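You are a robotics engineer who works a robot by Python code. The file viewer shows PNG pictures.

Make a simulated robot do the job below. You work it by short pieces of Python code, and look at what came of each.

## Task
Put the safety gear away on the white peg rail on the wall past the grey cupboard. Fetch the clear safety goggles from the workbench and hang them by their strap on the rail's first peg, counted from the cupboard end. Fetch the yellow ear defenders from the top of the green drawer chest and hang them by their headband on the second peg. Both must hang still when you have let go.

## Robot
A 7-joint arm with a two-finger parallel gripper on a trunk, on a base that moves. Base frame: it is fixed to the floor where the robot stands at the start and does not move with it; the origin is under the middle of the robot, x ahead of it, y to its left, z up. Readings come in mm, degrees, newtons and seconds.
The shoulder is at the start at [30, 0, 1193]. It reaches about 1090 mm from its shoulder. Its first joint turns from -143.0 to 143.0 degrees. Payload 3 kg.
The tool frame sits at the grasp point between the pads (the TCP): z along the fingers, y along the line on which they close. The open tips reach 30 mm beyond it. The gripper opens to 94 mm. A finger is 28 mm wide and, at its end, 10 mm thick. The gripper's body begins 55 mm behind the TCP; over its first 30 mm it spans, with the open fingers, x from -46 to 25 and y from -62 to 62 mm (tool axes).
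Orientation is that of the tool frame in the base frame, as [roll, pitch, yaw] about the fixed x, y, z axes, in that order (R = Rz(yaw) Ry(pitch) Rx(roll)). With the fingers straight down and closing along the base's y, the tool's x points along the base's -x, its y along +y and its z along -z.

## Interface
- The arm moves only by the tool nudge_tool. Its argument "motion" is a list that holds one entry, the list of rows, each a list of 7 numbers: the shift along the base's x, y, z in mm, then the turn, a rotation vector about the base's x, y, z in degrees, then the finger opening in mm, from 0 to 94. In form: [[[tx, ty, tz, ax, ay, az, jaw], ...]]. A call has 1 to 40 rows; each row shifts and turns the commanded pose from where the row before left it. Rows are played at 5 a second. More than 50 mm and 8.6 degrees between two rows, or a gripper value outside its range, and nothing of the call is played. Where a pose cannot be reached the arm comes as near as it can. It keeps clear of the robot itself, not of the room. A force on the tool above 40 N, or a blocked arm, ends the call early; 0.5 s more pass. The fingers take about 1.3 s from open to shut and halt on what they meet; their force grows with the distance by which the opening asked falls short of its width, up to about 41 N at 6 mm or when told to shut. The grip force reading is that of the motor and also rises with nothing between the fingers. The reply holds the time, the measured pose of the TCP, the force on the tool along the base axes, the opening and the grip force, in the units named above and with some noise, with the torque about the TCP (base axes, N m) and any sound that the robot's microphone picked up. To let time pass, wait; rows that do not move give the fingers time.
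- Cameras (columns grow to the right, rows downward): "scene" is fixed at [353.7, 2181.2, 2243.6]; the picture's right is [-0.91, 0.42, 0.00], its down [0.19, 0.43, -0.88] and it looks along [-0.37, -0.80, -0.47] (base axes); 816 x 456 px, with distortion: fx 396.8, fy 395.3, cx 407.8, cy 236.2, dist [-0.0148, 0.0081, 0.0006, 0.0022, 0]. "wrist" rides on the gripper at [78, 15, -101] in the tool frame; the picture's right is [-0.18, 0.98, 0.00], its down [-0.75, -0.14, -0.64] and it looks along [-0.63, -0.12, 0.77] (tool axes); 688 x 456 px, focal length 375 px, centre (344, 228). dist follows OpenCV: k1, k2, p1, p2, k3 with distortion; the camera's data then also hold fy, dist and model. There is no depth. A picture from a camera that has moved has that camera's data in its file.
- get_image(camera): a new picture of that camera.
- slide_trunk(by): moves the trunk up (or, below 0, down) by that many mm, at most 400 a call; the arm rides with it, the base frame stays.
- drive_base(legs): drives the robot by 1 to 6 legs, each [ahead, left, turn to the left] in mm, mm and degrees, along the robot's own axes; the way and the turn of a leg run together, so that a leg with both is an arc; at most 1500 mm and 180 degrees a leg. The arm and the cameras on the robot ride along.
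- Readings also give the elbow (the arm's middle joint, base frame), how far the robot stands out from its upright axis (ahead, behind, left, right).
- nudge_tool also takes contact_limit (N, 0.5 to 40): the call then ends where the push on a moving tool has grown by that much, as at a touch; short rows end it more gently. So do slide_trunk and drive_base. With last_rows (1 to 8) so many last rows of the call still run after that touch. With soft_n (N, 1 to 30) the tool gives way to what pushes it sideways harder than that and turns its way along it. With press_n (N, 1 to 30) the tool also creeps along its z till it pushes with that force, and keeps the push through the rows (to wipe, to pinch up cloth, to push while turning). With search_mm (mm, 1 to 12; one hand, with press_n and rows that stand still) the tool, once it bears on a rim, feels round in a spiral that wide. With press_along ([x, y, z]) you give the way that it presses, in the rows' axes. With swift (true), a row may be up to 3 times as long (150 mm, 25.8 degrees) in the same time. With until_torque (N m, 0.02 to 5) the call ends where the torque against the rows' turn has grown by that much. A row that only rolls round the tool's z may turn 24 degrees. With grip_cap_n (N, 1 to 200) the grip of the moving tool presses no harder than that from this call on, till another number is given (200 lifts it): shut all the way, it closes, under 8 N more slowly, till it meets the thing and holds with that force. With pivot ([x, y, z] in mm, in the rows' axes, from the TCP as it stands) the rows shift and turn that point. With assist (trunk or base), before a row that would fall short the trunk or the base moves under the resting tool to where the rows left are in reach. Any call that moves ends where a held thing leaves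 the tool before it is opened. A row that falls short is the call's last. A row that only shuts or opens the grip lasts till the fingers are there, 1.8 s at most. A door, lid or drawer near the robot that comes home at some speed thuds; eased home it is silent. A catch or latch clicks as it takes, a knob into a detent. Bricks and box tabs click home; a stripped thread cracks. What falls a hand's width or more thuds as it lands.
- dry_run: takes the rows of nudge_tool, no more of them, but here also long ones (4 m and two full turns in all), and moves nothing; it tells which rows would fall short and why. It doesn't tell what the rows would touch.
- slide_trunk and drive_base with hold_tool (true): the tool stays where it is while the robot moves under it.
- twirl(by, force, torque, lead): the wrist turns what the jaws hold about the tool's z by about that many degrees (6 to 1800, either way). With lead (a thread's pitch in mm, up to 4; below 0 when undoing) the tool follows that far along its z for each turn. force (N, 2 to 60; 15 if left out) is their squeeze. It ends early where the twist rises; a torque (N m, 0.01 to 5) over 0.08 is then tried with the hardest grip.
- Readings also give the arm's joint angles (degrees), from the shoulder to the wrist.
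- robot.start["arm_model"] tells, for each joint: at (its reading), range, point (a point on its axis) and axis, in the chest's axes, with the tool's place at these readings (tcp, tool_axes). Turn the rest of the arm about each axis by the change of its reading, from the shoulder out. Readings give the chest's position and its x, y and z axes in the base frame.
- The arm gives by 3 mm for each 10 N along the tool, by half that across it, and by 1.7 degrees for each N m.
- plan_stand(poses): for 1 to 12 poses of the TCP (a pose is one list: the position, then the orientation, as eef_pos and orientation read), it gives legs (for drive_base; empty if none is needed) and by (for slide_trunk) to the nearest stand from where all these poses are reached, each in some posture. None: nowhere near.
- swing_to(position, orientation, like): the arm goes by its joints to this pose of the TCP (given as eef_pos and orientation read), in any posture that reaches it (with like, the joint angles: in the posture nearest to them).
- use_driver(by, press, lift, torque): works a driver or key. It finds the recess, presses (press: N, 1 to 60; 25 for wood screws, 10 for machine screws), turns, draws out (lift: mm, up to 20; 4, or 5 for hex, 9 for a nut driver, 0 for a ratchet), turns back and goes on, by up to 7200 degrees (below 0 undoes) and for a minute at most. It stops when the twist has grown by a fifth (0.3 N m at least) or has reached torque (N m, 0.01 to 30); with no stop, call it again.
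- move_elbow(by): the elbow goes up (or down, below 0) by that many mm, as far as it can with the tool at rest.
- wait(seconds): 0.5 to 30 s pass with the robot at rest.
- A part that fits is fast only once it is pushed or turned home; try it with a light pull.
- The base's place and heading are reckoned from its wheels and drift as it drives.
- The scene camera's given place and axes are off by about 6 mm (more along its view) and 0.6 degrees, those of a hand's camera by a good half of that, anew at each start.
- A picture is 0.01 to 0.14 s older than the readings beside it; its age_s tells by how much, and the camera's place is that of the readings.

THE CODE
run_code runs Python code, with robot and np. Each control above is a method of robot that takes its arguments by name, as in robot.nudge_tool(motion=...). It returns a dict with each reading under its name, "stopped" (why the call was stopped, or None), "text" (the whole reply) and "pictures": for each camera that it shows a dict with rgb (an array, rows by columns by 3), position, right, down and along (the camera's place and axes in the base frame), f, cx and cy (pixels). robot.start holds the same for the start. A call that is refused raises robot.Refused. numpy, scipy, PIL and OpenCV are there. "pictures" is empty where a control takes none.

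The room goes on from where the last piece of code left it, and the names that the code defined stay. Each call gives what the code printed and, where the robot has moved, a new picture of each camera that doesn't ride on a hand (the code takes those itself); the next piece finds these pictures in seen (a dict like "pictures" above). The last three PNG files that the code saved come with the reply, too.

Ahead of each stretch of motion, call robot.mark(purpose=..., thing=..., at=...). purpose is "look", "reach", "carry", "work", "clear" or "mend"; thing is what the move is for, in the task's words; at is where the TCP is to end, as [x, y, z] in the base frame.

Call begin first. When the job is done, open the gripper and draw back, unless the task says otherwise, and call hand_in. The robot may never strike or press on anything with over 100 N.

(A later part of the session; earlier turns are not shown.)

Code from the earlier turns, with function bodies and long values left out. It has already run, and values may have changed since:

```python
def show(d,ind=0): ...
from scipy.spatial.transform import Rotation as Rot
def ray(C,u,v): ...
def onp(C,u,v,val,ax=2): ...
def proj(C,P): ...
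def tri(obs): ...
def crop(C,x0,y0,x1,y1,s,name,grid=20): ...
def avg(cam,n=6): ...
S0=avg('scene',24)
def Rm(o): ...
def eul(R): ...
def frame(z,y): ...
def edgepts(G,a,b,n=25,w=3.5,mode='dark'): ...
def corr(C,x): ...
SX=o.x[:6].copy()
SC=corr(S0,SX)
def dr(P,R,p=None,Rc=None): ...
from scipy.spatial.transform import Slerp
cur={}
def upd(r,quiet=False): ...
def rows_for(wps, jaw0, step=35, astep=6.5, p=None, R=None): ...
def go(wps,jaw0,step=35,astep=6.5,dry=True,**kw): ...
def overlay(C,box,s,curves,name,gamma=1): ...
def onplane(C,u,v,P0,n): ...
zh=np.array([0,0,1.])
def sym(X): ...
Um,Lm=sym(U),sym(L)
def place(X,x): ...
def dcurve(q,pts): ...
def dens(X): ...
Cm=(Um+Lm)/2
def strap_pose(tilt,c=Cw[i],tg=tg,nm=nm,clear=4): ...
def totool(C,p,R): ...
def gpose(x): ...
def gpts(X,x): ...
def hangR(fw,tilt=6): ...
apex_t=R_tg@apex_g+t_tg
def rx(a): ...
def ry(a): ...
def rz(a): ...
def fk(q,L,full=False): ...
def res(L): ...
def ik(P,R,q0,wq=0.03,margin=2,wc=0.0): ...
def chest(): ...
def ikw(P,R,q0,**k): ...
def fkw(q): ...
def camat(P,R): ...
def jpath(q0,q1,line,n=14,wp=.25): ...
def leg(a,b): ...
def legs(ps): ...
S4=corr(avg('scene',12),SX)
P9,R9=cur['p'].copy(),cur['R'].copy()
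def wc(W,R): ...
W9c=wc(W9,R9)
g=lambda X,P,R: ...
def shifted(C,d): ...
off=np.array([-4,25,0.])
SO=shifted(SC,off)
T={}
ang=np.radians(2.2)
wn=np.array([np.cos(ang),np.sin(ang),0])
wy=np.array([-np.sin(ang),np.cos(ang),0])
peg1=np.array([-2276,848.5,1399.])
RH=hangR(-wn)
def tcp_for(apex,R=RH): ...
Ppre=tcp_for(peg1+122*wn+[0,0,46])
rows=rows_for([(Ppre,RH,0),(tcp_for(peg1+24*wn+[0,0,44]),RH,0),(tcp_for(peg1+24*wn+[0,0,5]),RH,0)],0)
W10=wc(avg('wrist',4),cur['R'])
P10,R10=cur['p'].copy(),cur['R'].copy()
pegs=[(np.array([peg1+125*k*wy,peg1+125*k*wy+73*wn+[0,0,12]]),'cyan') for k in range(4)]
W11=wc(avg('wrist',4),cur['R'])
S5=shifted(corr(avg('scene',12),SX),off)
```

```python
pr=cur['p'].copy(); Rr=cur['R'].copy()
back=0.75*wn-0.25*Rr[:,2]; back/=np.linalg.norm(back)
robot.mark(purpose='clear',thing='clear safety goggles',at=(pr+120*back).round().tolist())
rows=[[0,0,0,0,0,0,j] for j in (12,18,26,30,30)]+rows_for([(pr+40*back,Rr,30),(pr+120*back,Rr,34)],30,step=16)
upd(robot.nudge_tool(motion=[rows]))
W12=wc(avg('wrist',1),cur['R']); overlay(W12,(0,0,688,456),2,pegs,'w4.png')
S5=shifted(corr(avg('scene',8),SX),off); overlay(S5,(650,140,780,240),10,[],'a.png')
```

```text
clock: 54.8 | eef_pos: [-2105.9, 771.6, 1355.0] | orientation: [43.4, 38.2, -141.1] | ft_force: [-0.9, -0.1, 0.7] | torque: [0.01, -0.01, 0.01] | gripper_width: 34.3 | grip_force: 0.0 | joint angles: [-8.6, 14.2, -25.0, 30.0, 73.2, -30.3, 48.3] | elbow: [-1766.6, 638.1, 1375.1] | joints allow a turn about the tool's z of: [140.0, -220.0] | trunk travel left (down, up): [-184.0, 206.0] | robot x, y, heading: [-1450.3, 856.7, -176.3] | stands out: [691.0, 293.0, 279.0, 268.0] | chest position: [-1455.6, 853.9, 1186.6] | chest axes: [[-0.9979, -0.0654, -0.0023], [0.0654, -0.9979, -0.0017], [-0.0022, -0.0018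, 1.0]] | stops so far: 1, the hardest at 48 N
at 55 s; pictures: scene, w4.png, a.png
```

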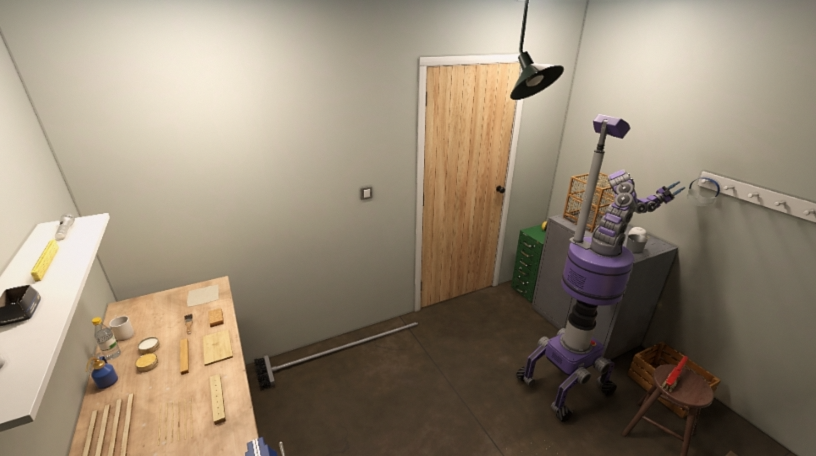

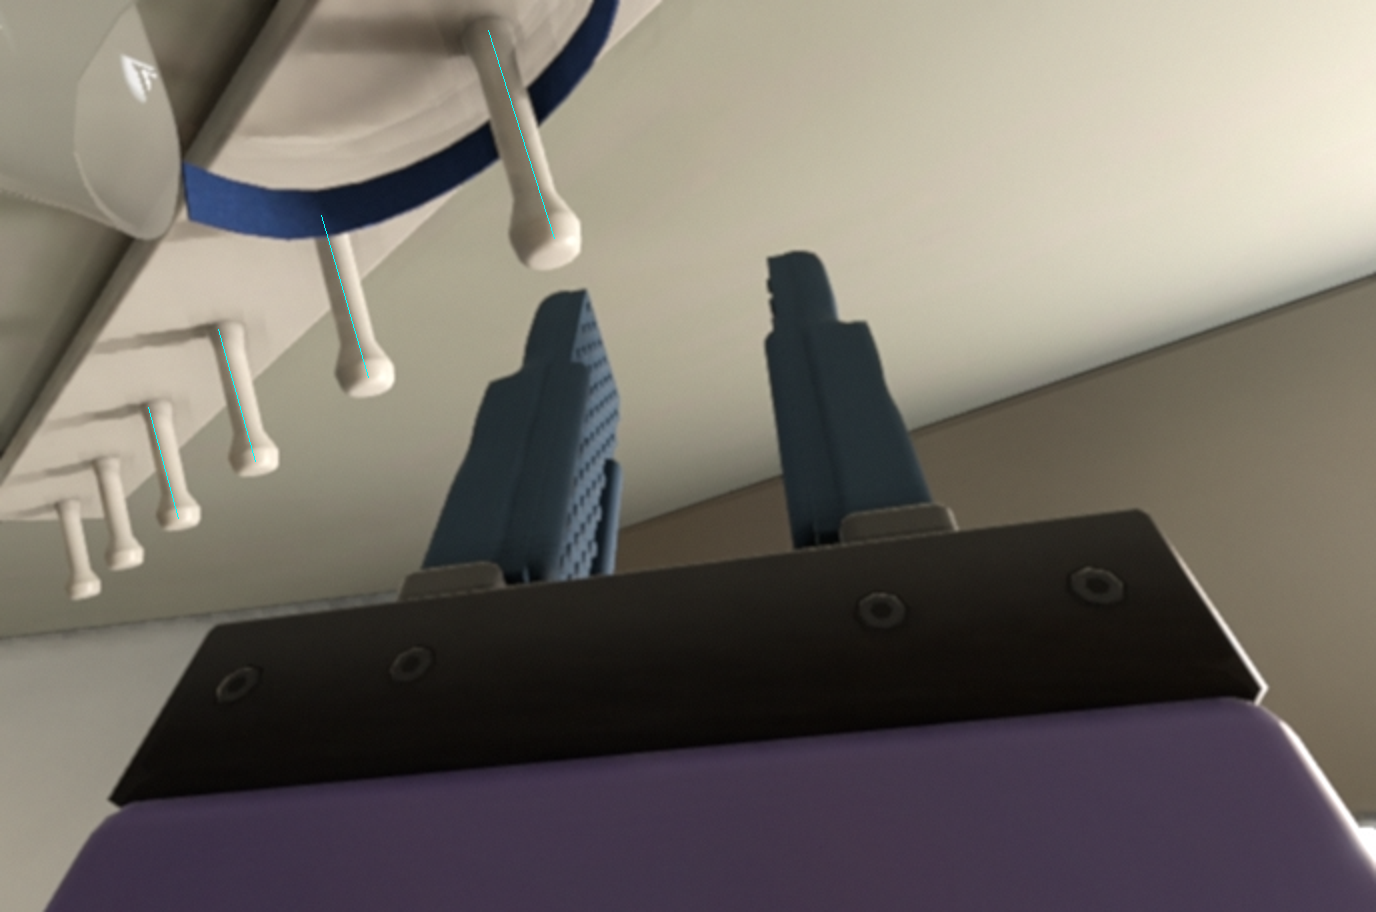

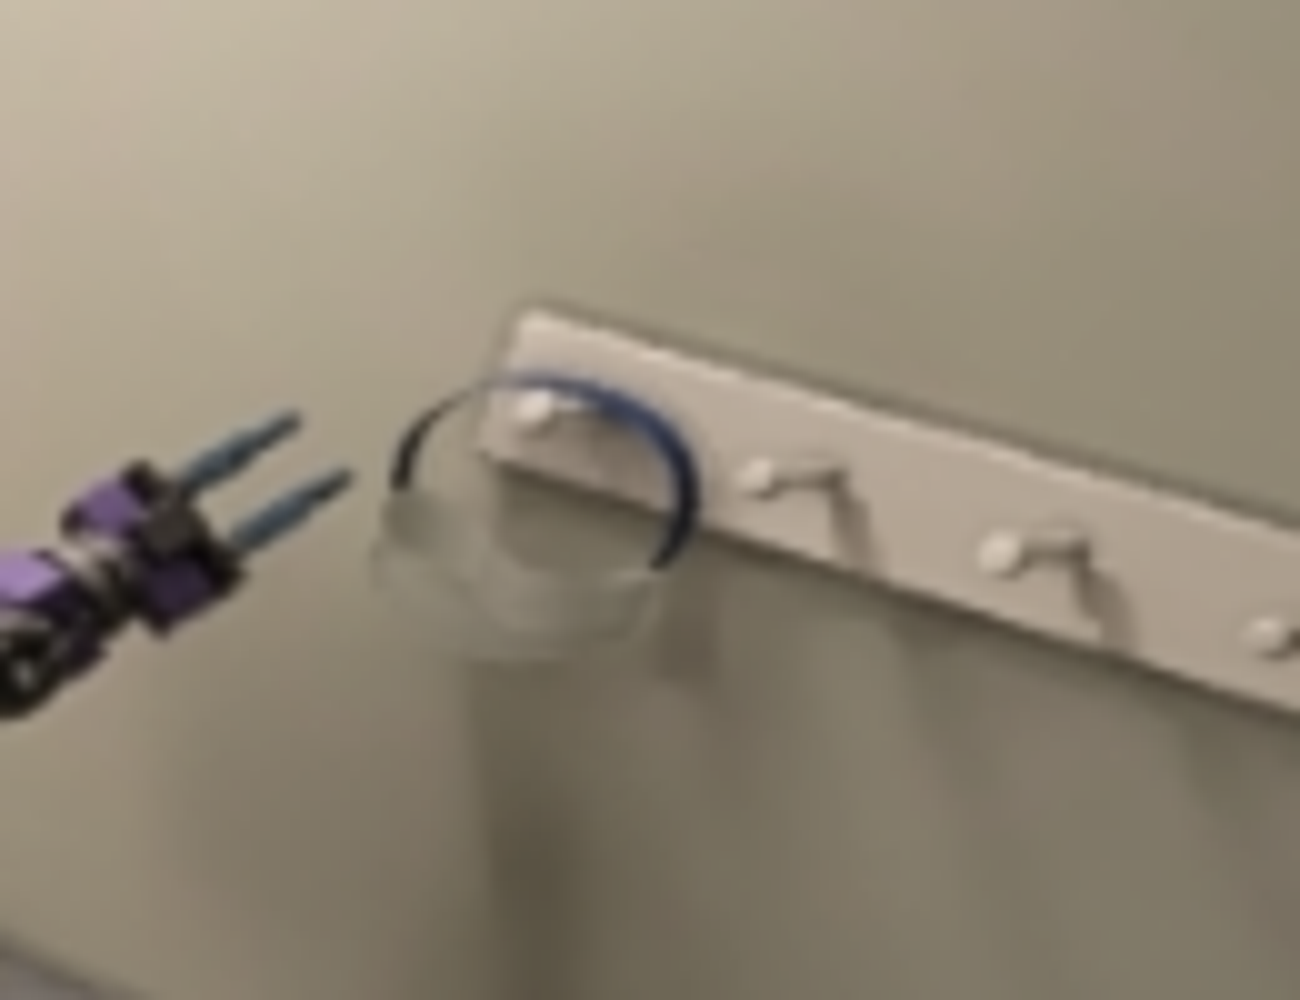

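```python
for n,p in dict(c1=(563,217),c2=(591.5,231),c3=(617,223.5)).items(): print(n,onp(SC,*p,885))
c2=onp(SC,591.5,231,885); print('cage top',onplane(SC,602,189,c2,wn))
print('pot',onp(SC,636,252,885),onplane(SC,637,227,[-2100,0,0],wn))
print('knob',onp(SC,501.5,189.5,-245,1))
cf=onp(SC,511,286.5,0); print('chest',cf,onplane(SC,519.5,230,cf,wn),onplane(SC,543,243,cf,wn),onp(SC,531,302,0))
zt=onplane(SC,519.5,230,cf,wn)[2]
for z in (zt+30,zt+45): print('cup',onp(SC,544,225,z))
crop(S0,510,205,565,255,20,'a.png',5)
bx_=np.array(cur['r']['robot x, y, heading']); Rb=rz(np.radians(bx_[2])); b3=np.array([bx_[0],bx_[1],0])
Rdown=frame((0,0,-1),(0,1,0))
Pt=b3+Rb@[390,100,1150]; Rt=Rb@Rdown
qn=np.array(cur['r']['joint angles'])
qt,e=ikw(Pt,Rt,[-14,5,0,28,0,15,14],wq=.01,wc=1); print(qt,e)
pa=cur['p'].copy()
Q=jpath(qn,qt,lambda s: pa+(Pt-pa)*s+np.array([0,0,20])*np.sin(np.pi*s),wp=.2)
wps=[]
for k,q in enumerate(Q[1:]):
    p,R,pts=fkw(q); wps.append((p,R,34+(94-34)*(k+1)/14)); print(q,p,R[:,2].round(2).tolist(),pts[:,1].min().round(),pts[:,2].max().round())
rows=rows_for(wps,34,step=40,astep=7.5); print(len(rows))
print(robot.dry_run(motion=[rows])['text'])
```

```text
c1 [-1950.5   124.    885. ]
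c2 [-1969.3   393.6   885. ]
c3 [-2248.1   381.4   885. ]
cage top [-1969.2   391.6  1217.9]
pot [-2004.2   742.3   885. ] [-2123.8   620.6   992.9]
knob [-1607.5  -245.   1038.9]
chest [-1860.9  -234.8     0. ] [-1860.7  -241.    612.8] [-1871.7    46.8   625.7] [-1876.9    35.6     0. ]
cup [-2083.6  -185.3   642.8]
cup [-2060.8  -163.1   657.8]
[-15.7   4.2  -0.2  31.5   0.8  13.7  15.2] 0.003960272744836952
[-13.   12.2 -23.6  31.6  68.2 -26.6  45.6] [-2101.3   769.2  1350.9] [-0.87, 0.24, 0.42] 635.0 1470.0
[-16.9  10.1 -22.1  33.   63.1 -22.9  42.8] [-2089.6   763.8  1340.7] [-0.94, 0.23, 0.26] 636.0 1492.0
[-19.9   8.1 -20.7  34.2  57.6 -19.3  39.9] [-2072.4   760.2  1328.3] [-0.97, 0.22, 0.09] 643.0 1512.0
[-21.7   6.1 -19.3  35.   52.  -15.7  36.8] [-2052.2   757.   1314.6] [-0.98, 0.19, -0.07] 654.0 1529.0
[-22.5   4.3 -17.9  35.4  46.2 -12.3  33.7] [-2030.5   753.5  1300.5] [-0.96, 0.16, -0.23] 669.0 1546.0
[-22.3   2.9 -16.4  35.5  40.5  -8.9  30.8] [-2008.1   749.8  1286.1] [-0.92, 0.12, -0.38] 685.0 1563.0
[-21.6   1.7 -14.8  35.5  34.9  -5.7  28.1] [-1984.1   747.8  1270.1] [-0.85, 0.09, -0.51] 701.0 1576.0
[-20.4   1.  -13.1  35.3  29.5  -2.6  25.7] [-1960.4   745.4  1253.5] [-0.77, 0.06, -0.63] 716.0 1586.0
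[-19.1   0.6 -11.2  34.9  24.2   0.3  23.6] [-1937.5   742.4  1236.5] [-0.67, 0.03, -0.74] 730.0 1593.0
[-17.8   0.7  -9.3  34.4  19.1   3.2  21.7] [-1915.7   739.1  1218.9] [-0.56, 0.01, -0.83] 738.0 1598.0
[-16.7   1.1  -7.2  33.7  14.3   5.9  19.9] [-1894.5   735.8  1201. ] [-0.44, -0.01, -0.9] 736.0 1601.0
[-16.    1.9  -4.9  33.    9.7   8.6  18.3] [-1873.8   732.8  1182.9] [-0.3, -0.01, -0.95] 733.0 1600.0
[-15.7   3.   -2.6  32.3   5.2  11.2  16.7] [-1853.2   730.9  1165.5] [-0.15, -0.01, -0.99] 731.0 1597.0
[-15.7   4.2  -0.2  31.5   0.8  13.7  15.2] [-1833.1   731.7  1150. ] [0.0, -0.0, -1.0] 732.0 1590.0
20
every row is in reach
at 55 s; pictures: scene, a.png
```

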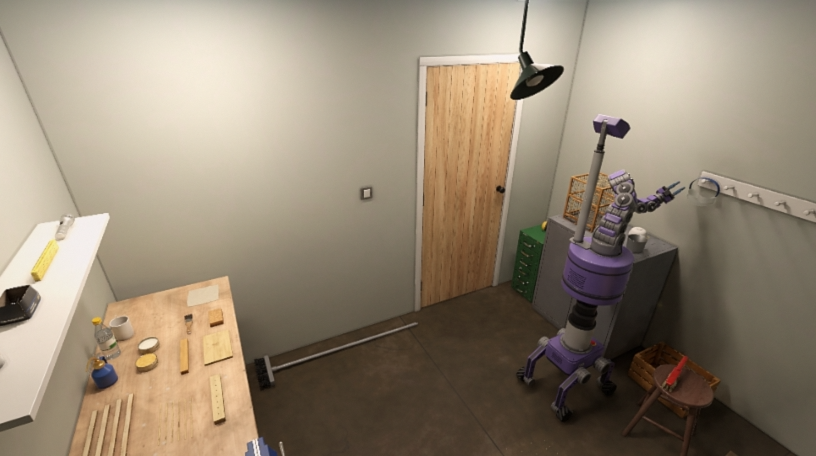

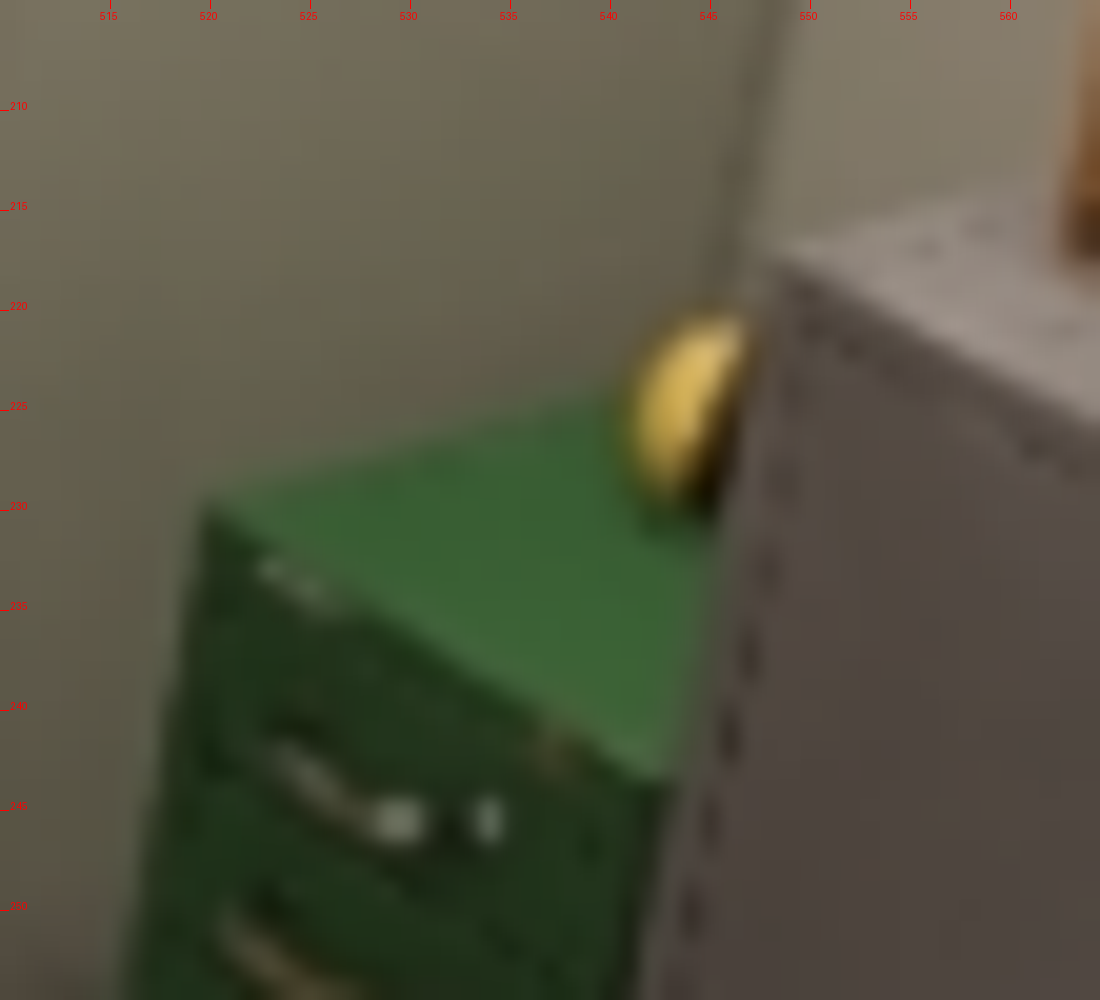

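```python
robot.mark(purpose='reach',thing='yellow ear defenders',at=[-2100,-100,670])
upd(robot.nudge_tool(motion=[rows]))
b0=list(cur['r']['robot x, y, heading']); b0[2]%=360
if cur['r']['stopped'] is None:
    lg=legs([b0,[-1468,55,182]]); print(lg)
    upd(robot.drive_base(legs=lg))
W13=wc(avg('wrist',4),cur['R']); crop(W13,0,0,688,456,2,'w4.png',20)
S6=corr(avg('scene',12),SX); C=dict(S6); C['rgb']=(255*(S6['rgb']/255.)**0.6).astype(np.uint8)
crop(C,430,150,630,360,5,'b.png',10)
```

```text
clock: 59.3 | eef_pos: [-1833.2, 730.0, 1150.9] | orientation: [-179.7, 0.5, 3.6] | ft_force: [-0.4, 0.0, -0.4] | torque: [0.01, 0.01, 0.0] | gripper_width: 91.8 | grip_force: 0.1 | joint angles: [-15.5, 3.9, -1.1, 31.7, 2.8, 13.7, 13.9] | elbow: [-1702.7, 770.5, 1568.8] | joints allow a turn about the tool's z of: [200.0, -230.0] | trunk travel left (down, up): [-194.0, 196.0] | robot x, y, heading: [-1450.4, 856.7, -176.4] | stands out: [445.0, 293.0, 272.0, 268.0] | chest position: [-1455.9, 854.7, 1185.6] | chest axes: [[-0.9979, -0.0654, -0.0018], [0.0654, -0.9979, -0.0011], [-0.0017, -0.0012, 1.0]] | stops so far: 1, the hardest at 48 N
[[56.7, 799.9, -1.6]]
clock: 63.8 | eef_pos: [-1846.8, -64.6, 1152.0] | orientation: [-179.7, 0.1, 2.7] | ft_force: [-0.2, -0.5, 0.4] | torque: [0.01, -0.03, -0.02] | gripper_width: 91.8 | grip_force: 0.1 | joint angles: [-15.1, 3.9, -1.0, 31.6, 2.6, 13.9, 13.7] | elbow: [-1715.8, -28.2, 1567.6] | trunk travel left (down, up): [-193.0, 197.0] | robot x, y, heading: [-1464.0, 50.4, -177.0] | stands out: [446.0, 296.0, 271.0, 254.0] | chest position: [-1465.2, 51.3, 1186.5] | chest axes: [[-0.9988, -0.0499, -0.0016], [0.0499, -0.9988, -0.0014], [-0.0015, -0.0015, 1.0]] | stops so far: 1, the hardest at 48 N
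at 64 s; pictures: scene, w4.png, b.png
```

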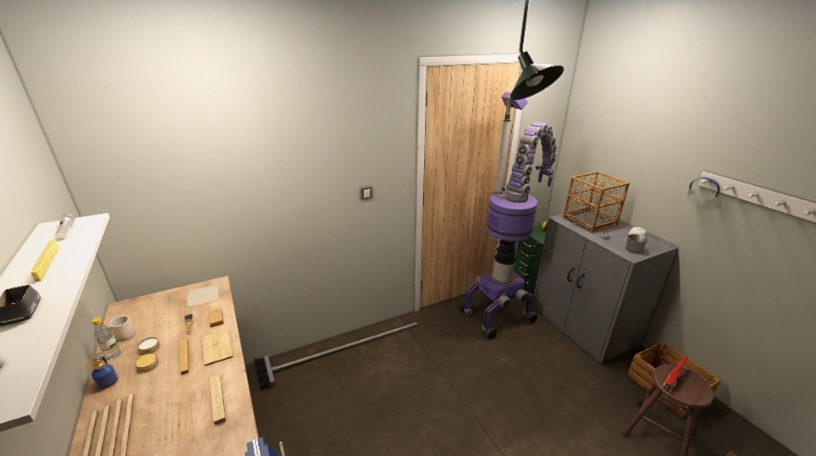

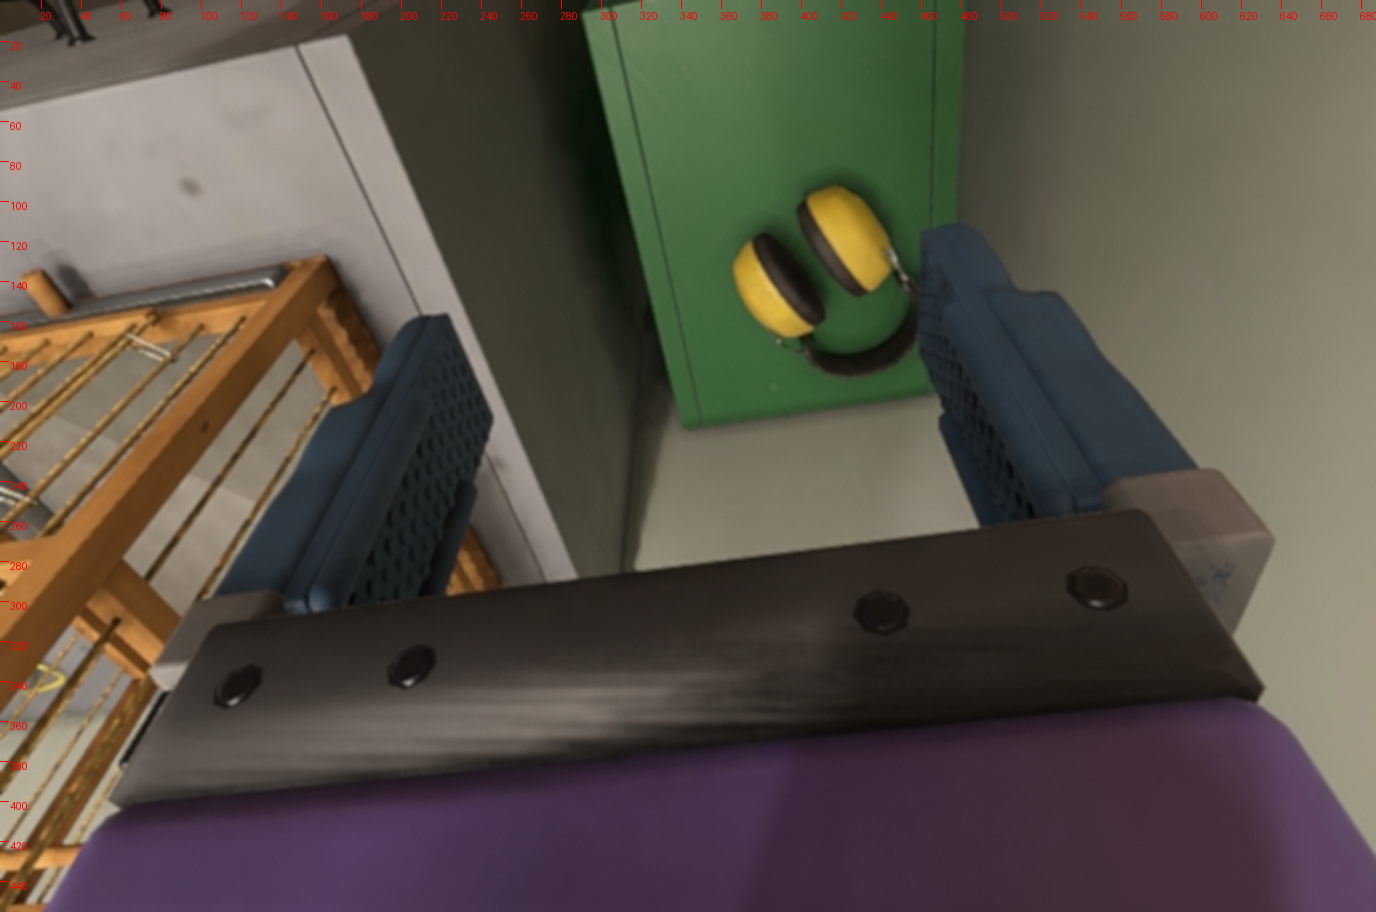

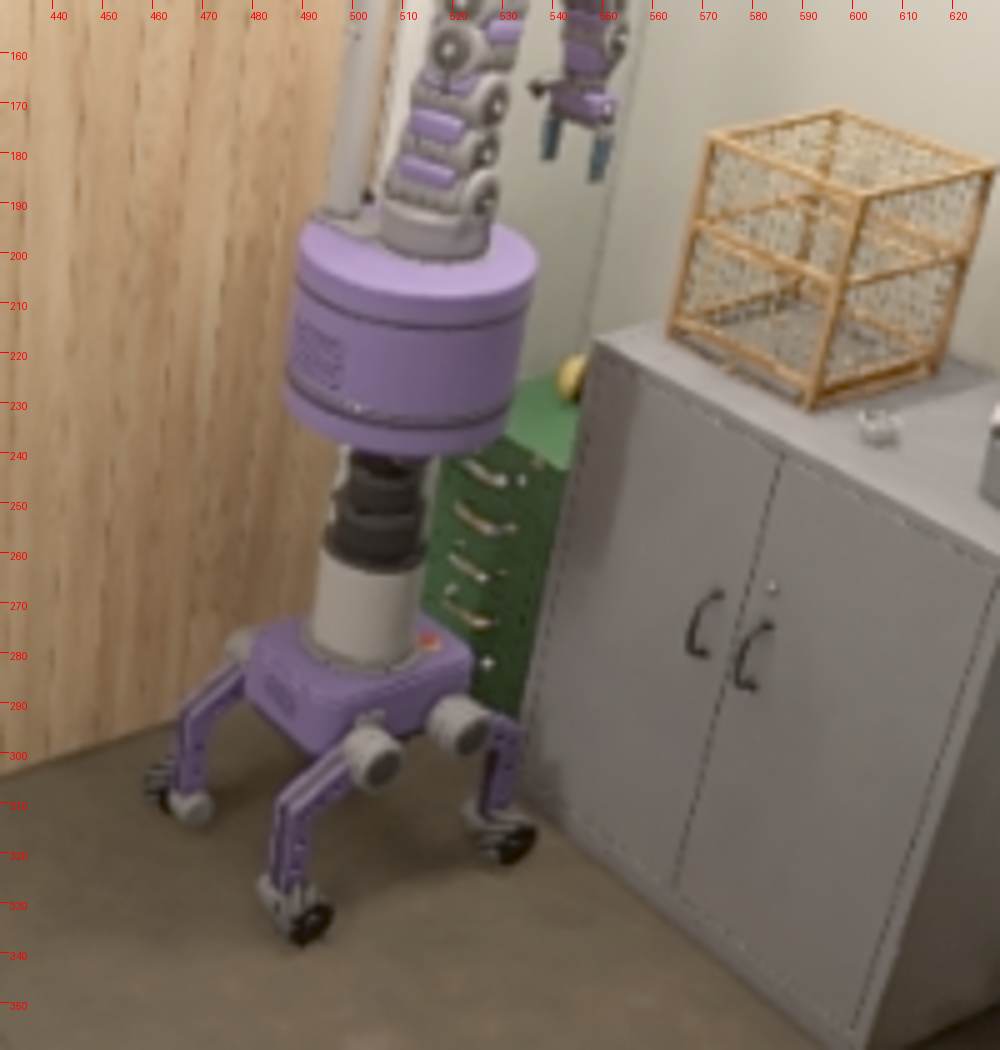

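```python
upd(robot.slide_trunk(by=-190))
W14=wc(avg('wrist',6),cur['R']); crop(W14,0,0,688,456,2,'w4.png',20)
crop(W13,350,80,480,220,8,'a.png',10); C=dict(W14); C['rgb']=(255*(W14['rgb']/255.)**0.7).astype(np.uint8); crop(C,340,130,520,290,7,'b.png',10)
```

```text
clock: 66.7 | eef_pos: [-1846.5, -67.0, 961.9] | orientation: [-179.6, 0.1, 2.7] | ft_force: [-0.2, 0.0, -0.2] | torque: [0.0, -0.03, -0.01] | gripper_width: 91.8 | grip_force: 0.0 | joint angles: [-15.5, 3.9, -1.2, 31.5, 3.0, 14.0, 13.8] | elbow: [-1713.3, -27.1, 1379.1] | trunk travel left (down, up): [-3.0, 387.0] | robot x, y, heading: [-1464.0, 50.1, -177.0] | stands out: [446.0, 296.0, 271.0, 254.0] | chest position: [-1466.2, 51.8, 995.2] | chest axes: [[-0.9988, -0.0498, -0.0016], [0.0498, -0.9988, -0.0012], [-0.0015, -0.0012, 1.0]] | stops so far: 1, the hardest at 48 N
at 67 s; pictures: scene, w4.png, a.png, b.png
```

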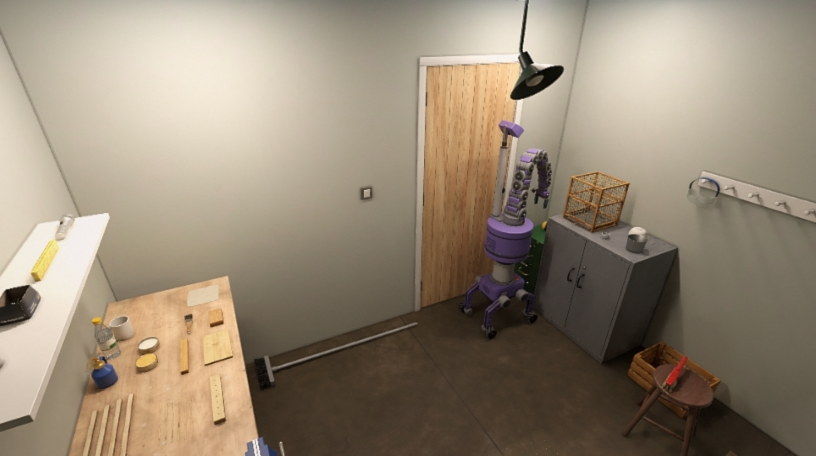

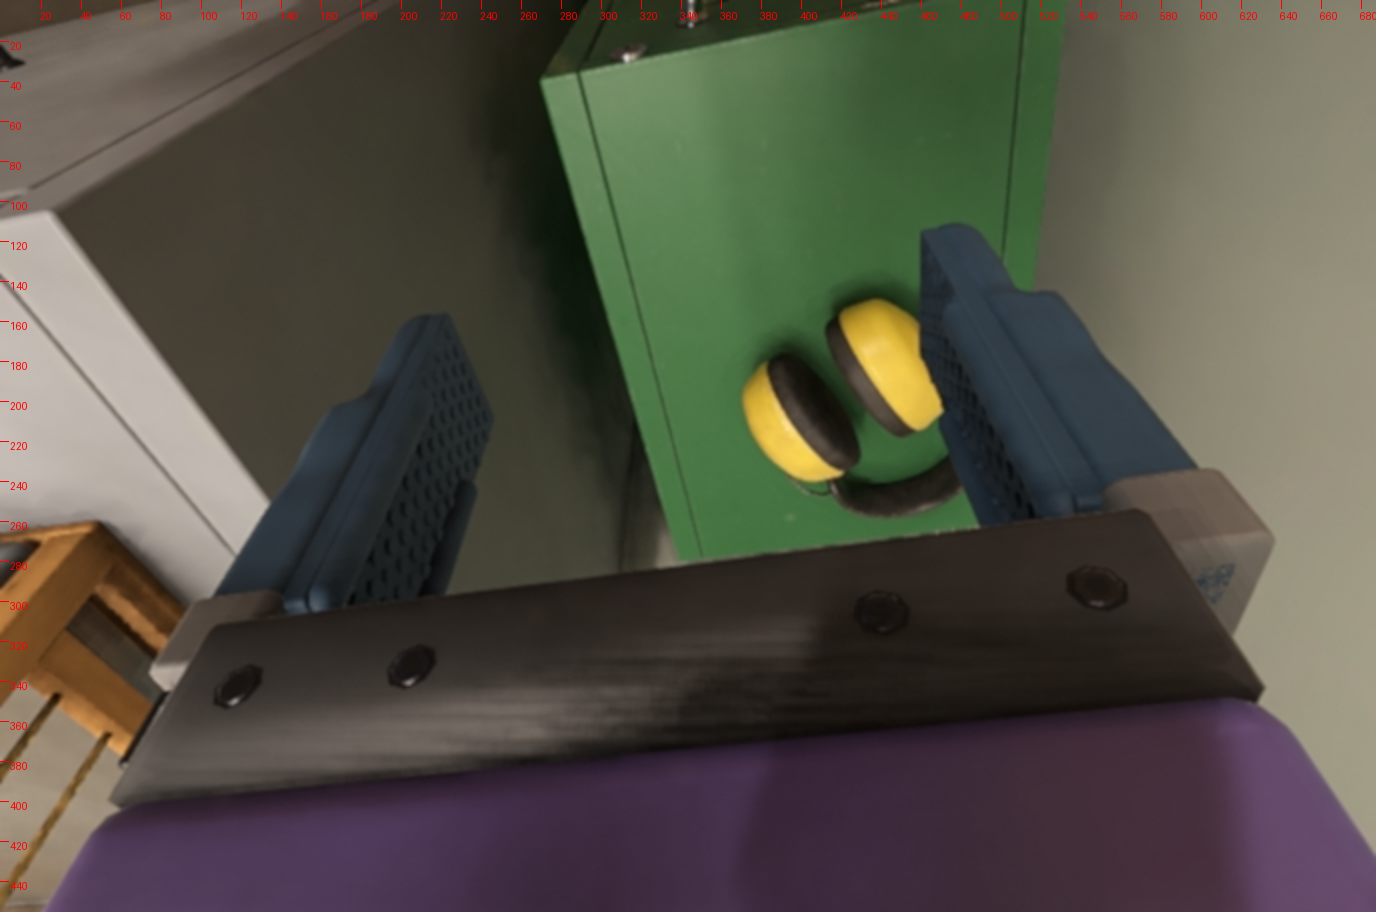

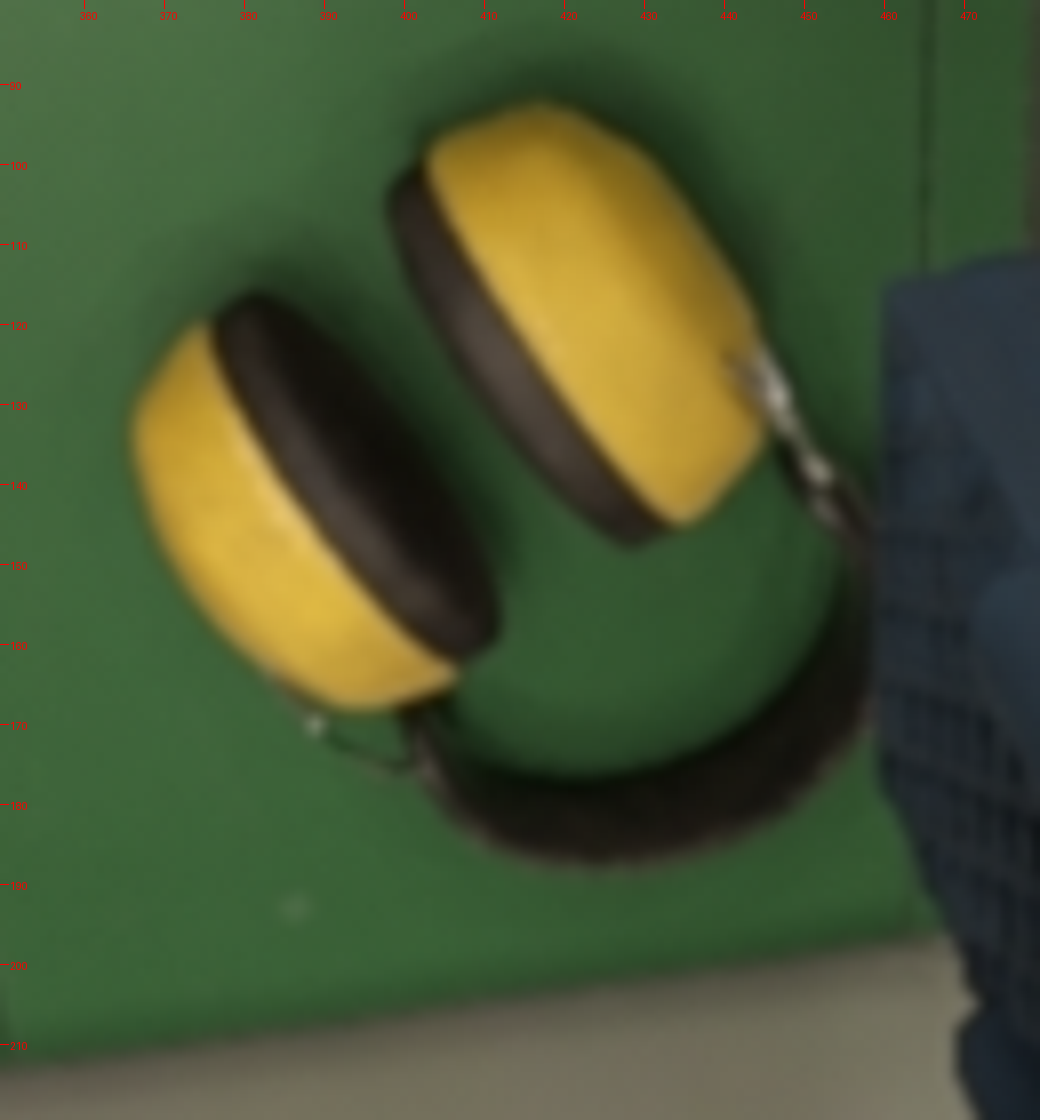

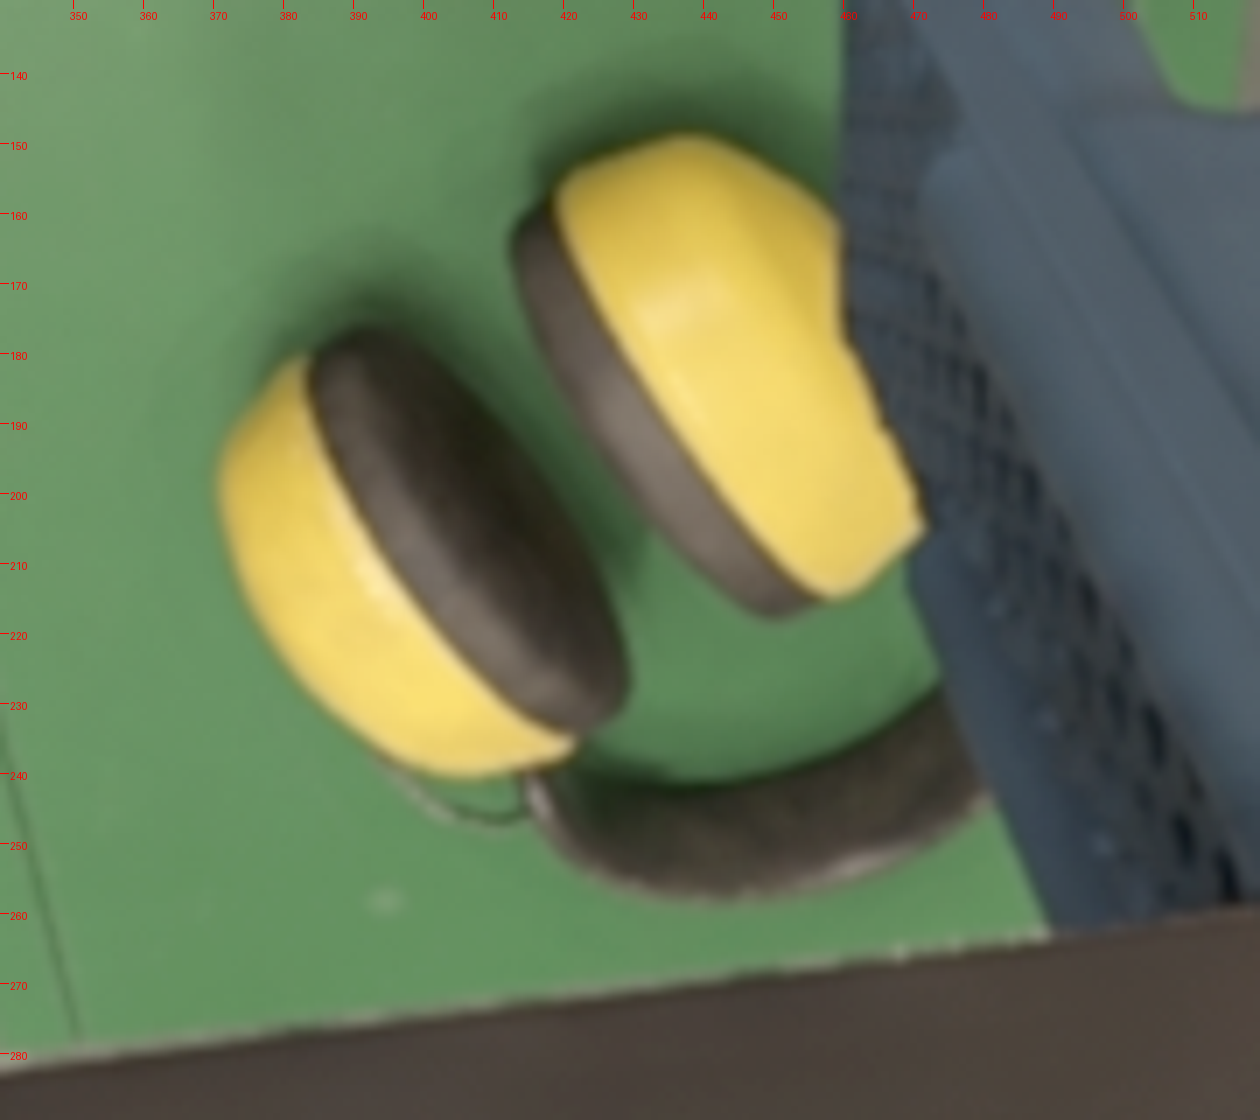

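```python
for n,a,b in [('spot',(386.3,192.8),(394.5,258)),('cupR top',(406.5,163.5),(421.5,235.5)),('cupR bot',(376,119),(383,180)),('cupL top',(434,145),(457.5,215)),('cupL bot',(402.7,98.5),(418.5,156)),('wire',(402,174),(415,243)),('cupboard corner',(173,17.5),(25.5,105)),('cage',(163,128),(48,260.5))]:
    print(n,tri([(W13,*a),(W14,*b)]))
z0=615
for z in (605,615,625):
    print(z,'chest',onp(W14,270,40,z),onp(W13,342,214,z),onp(W13,481,0,z),onp(W13,465,196,z))
print('band low',[onp(W13,*p,z0+5) for p in [(409,175),(421,176.5),(435,174),(446,168),(453,158)]])
print('band low',[onp(W14,*p,z0+5) for p in [(428,240),(440,241),(455,238),(465,233),(473,227)]])
print('band up',[onp(W13,*p,z0+42) for p in [(403,176),(410,184),(424,187.5),(440,184.5),(452,177),(458,168),(458,149),(454,141)]])
print('band up',[onp(W14,*p,z0+42) for p in [(415,243),(424,254),(440,258),(460,255),(479,244)]])
print('cupboard side',onp(W13,173,17.5,885),onp(W13,288,289,885))
```

```text
spot (array([-2207.9,   -95.4,   624. ]), [1.7845862807897508, 1.7845862807897495])
cupR top (array([-2109.2,  -131.3,   684.4]), [2.315298084227282, 2.3152980842273068])
cupR bot (array([-2035. ,   -86.9,   654. ]), [1.9799448689163863, 1.9799448689163863])
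cupL top (array([-2082.3,  -178.1,   681.2]), [2.6606776379676274, 2.6606776379677273])
cupL bot (array([-2008.5,  -133. ,   649.1]), [1.972165007320174, 1.9721650073202244])
wire (array([-2145. ,  -125.2,   659.7]), [2.0824495245574446, 2.0824495245574917])
cupboard corner (array([-1813.4,    78.1,   898.4]), [0.2268015235737413, 0.22680152357378983])
cage (array([-1905.1,   129.5,   900.4]), [0.09050938872323347, 0.09050938872342647])
605 chest [-1864.9    26.4   605. ] [-2264.3     1.6   605. ] [-1892.5  -260.5   605. ] [-2251.5  -260.9   605. ]
615 chest [-1862.7    24.2   615. ] [-2256.6     0.4   615. ] [-1890.5  -257.6   615. ] [-2244.   -258.1   615. ]
625 chest [-1860.6    22.    625. ] [-2248.9    -0.7   625. ] [-1888.6  -254.8   625. ] [-2236.5  -255.2   625. ]
band low [array([-2174.3,  -144.3,   620. ]), array([-2181. ,  -167.7,   620. ]), array([-2178.9,  -194.9,   620. ]), array([-2168.1,  -215.7,   620. ]), array([-2147.7,  -228.1,   620. ])]
band low [array([-2178.7,  -148.3,   620. ]), array([-2183.3,  -167.2,   620. ]), array([-2179.9,  -190.3,   620. ]), array([-2171.3,  -205.1,   620. ]), array([-2160.5,  -216.4,   620. ])]
band up [array([-2151.2,  -129.2,   657. ]), array([-2170.7,  -141.6,   657. ]), array([-2182.2,  -167.7,   657. ]), array([-2179.4,  -197.6,   657. ]), array([-2165.6,  -219.2,   657. ]), array([-2147.5,  -229.2,   657. ]), array([-2108.4,  -227. ,   657. ]), array([-2091.9,  -219.3,   657. ])]
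band up [array([-2147.8,  -123.5,   657. ]), array([-2172. ,  -136.4,   657. ]), array([-2183.5,  -160.4,   657. ]), array([-2181. ,  -189.9,   657. ]), array([-2161.8,  -215.9,   657. ])]
cupboard side [-1815.    84.   885.] [-2177.8    67.7   885. ]
at 67 s; pictures: none, as the robot has not moved
```

```python
E0=np.array([-2058.5,-132.3,0]); eu=np.array([-.855,-.52,0]); eu/=np.linalg.norm(eu); ev=np.cross(zh,eu)
a=np.radians(18); cen=E0+80*eu
nin=np.cos(a)*ev-np.sin(a)*eu
Pe=cen-55*nin; Pe[2]=662
Re=frame((0,0,-1),nin); print(Pe,Re.round(2).tolist())
robot.mark(purpose='reach',thing='yellow ear defenders (headband)',at=Pe.round().tolist())
Pv=Pe+45*Re[:,0]+[0,0,125]
rows=rows_for([(Pv,Re,44),(Pe+[0,0,50],Re,40),(Pe,Re,40)],92); print(robot.dry_run(motion=[rows])['text'])
pm=(cur['p']+Pv)/2+[0,-5,20]
go([(pm,Slerp([0,1],Rot.from_matrix([cur['R'],Re]))(0.5).as_matrix(),65),(Pv,Re,42)],92,step=35)
W15=wc(avg('wrist',6),cur['R']); C=dict(W15); C['rgb']=(255*(W15['rgb']/255.)**0.7).astype(np.uint8); crop(C,0,0,688,456,2,'w4.png',20); crop(C,240,0,540,260,4,'b.png',10)
```

```text
[-2168.6  -138.    662. ] [[0.65, 0.76, 0.0], [0.76, -0.65, 0.0], [0.0, 0.0, -1.0]]
every row is in reach
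clock: 69.7 | eef_pos: [-2141.0, -103.2, 786.1] | orientation: [-179.9, 0.0, 49.3] | ft_force: [-0.4, 0.2, -0.9] | torque: [-0.01, 0.0, -0.01] | gripper_width: 42.1 | grip_force: 0.1 | joint angles: [-20.3, 24.0, 7.3, 10.7, -4.8, 21.5, -38.0] | elbow: [-1951.1, -64.2, 1151.8] | joints allow a turn about the tool's z of: [220.0, -140.0] | trunk travel left (down, up): [-3.0, 387.0] | robot x, y, heading: [-1464.1, 50.1, -177.0] | stands out: [741.0, 295.0, 271.0, 254.0] | chest position: [-1467.7, 51.6, 996.1] | chest axes: [[-0.9988, -0.0498, -0.0031], [0.0498, -0.9988, -0.0015], [-0.003, -0.0017, 1.0]] | stops so far: 1, the hardest at 48 N
at 70 s; pictures: scene, w4.png, b.png
```

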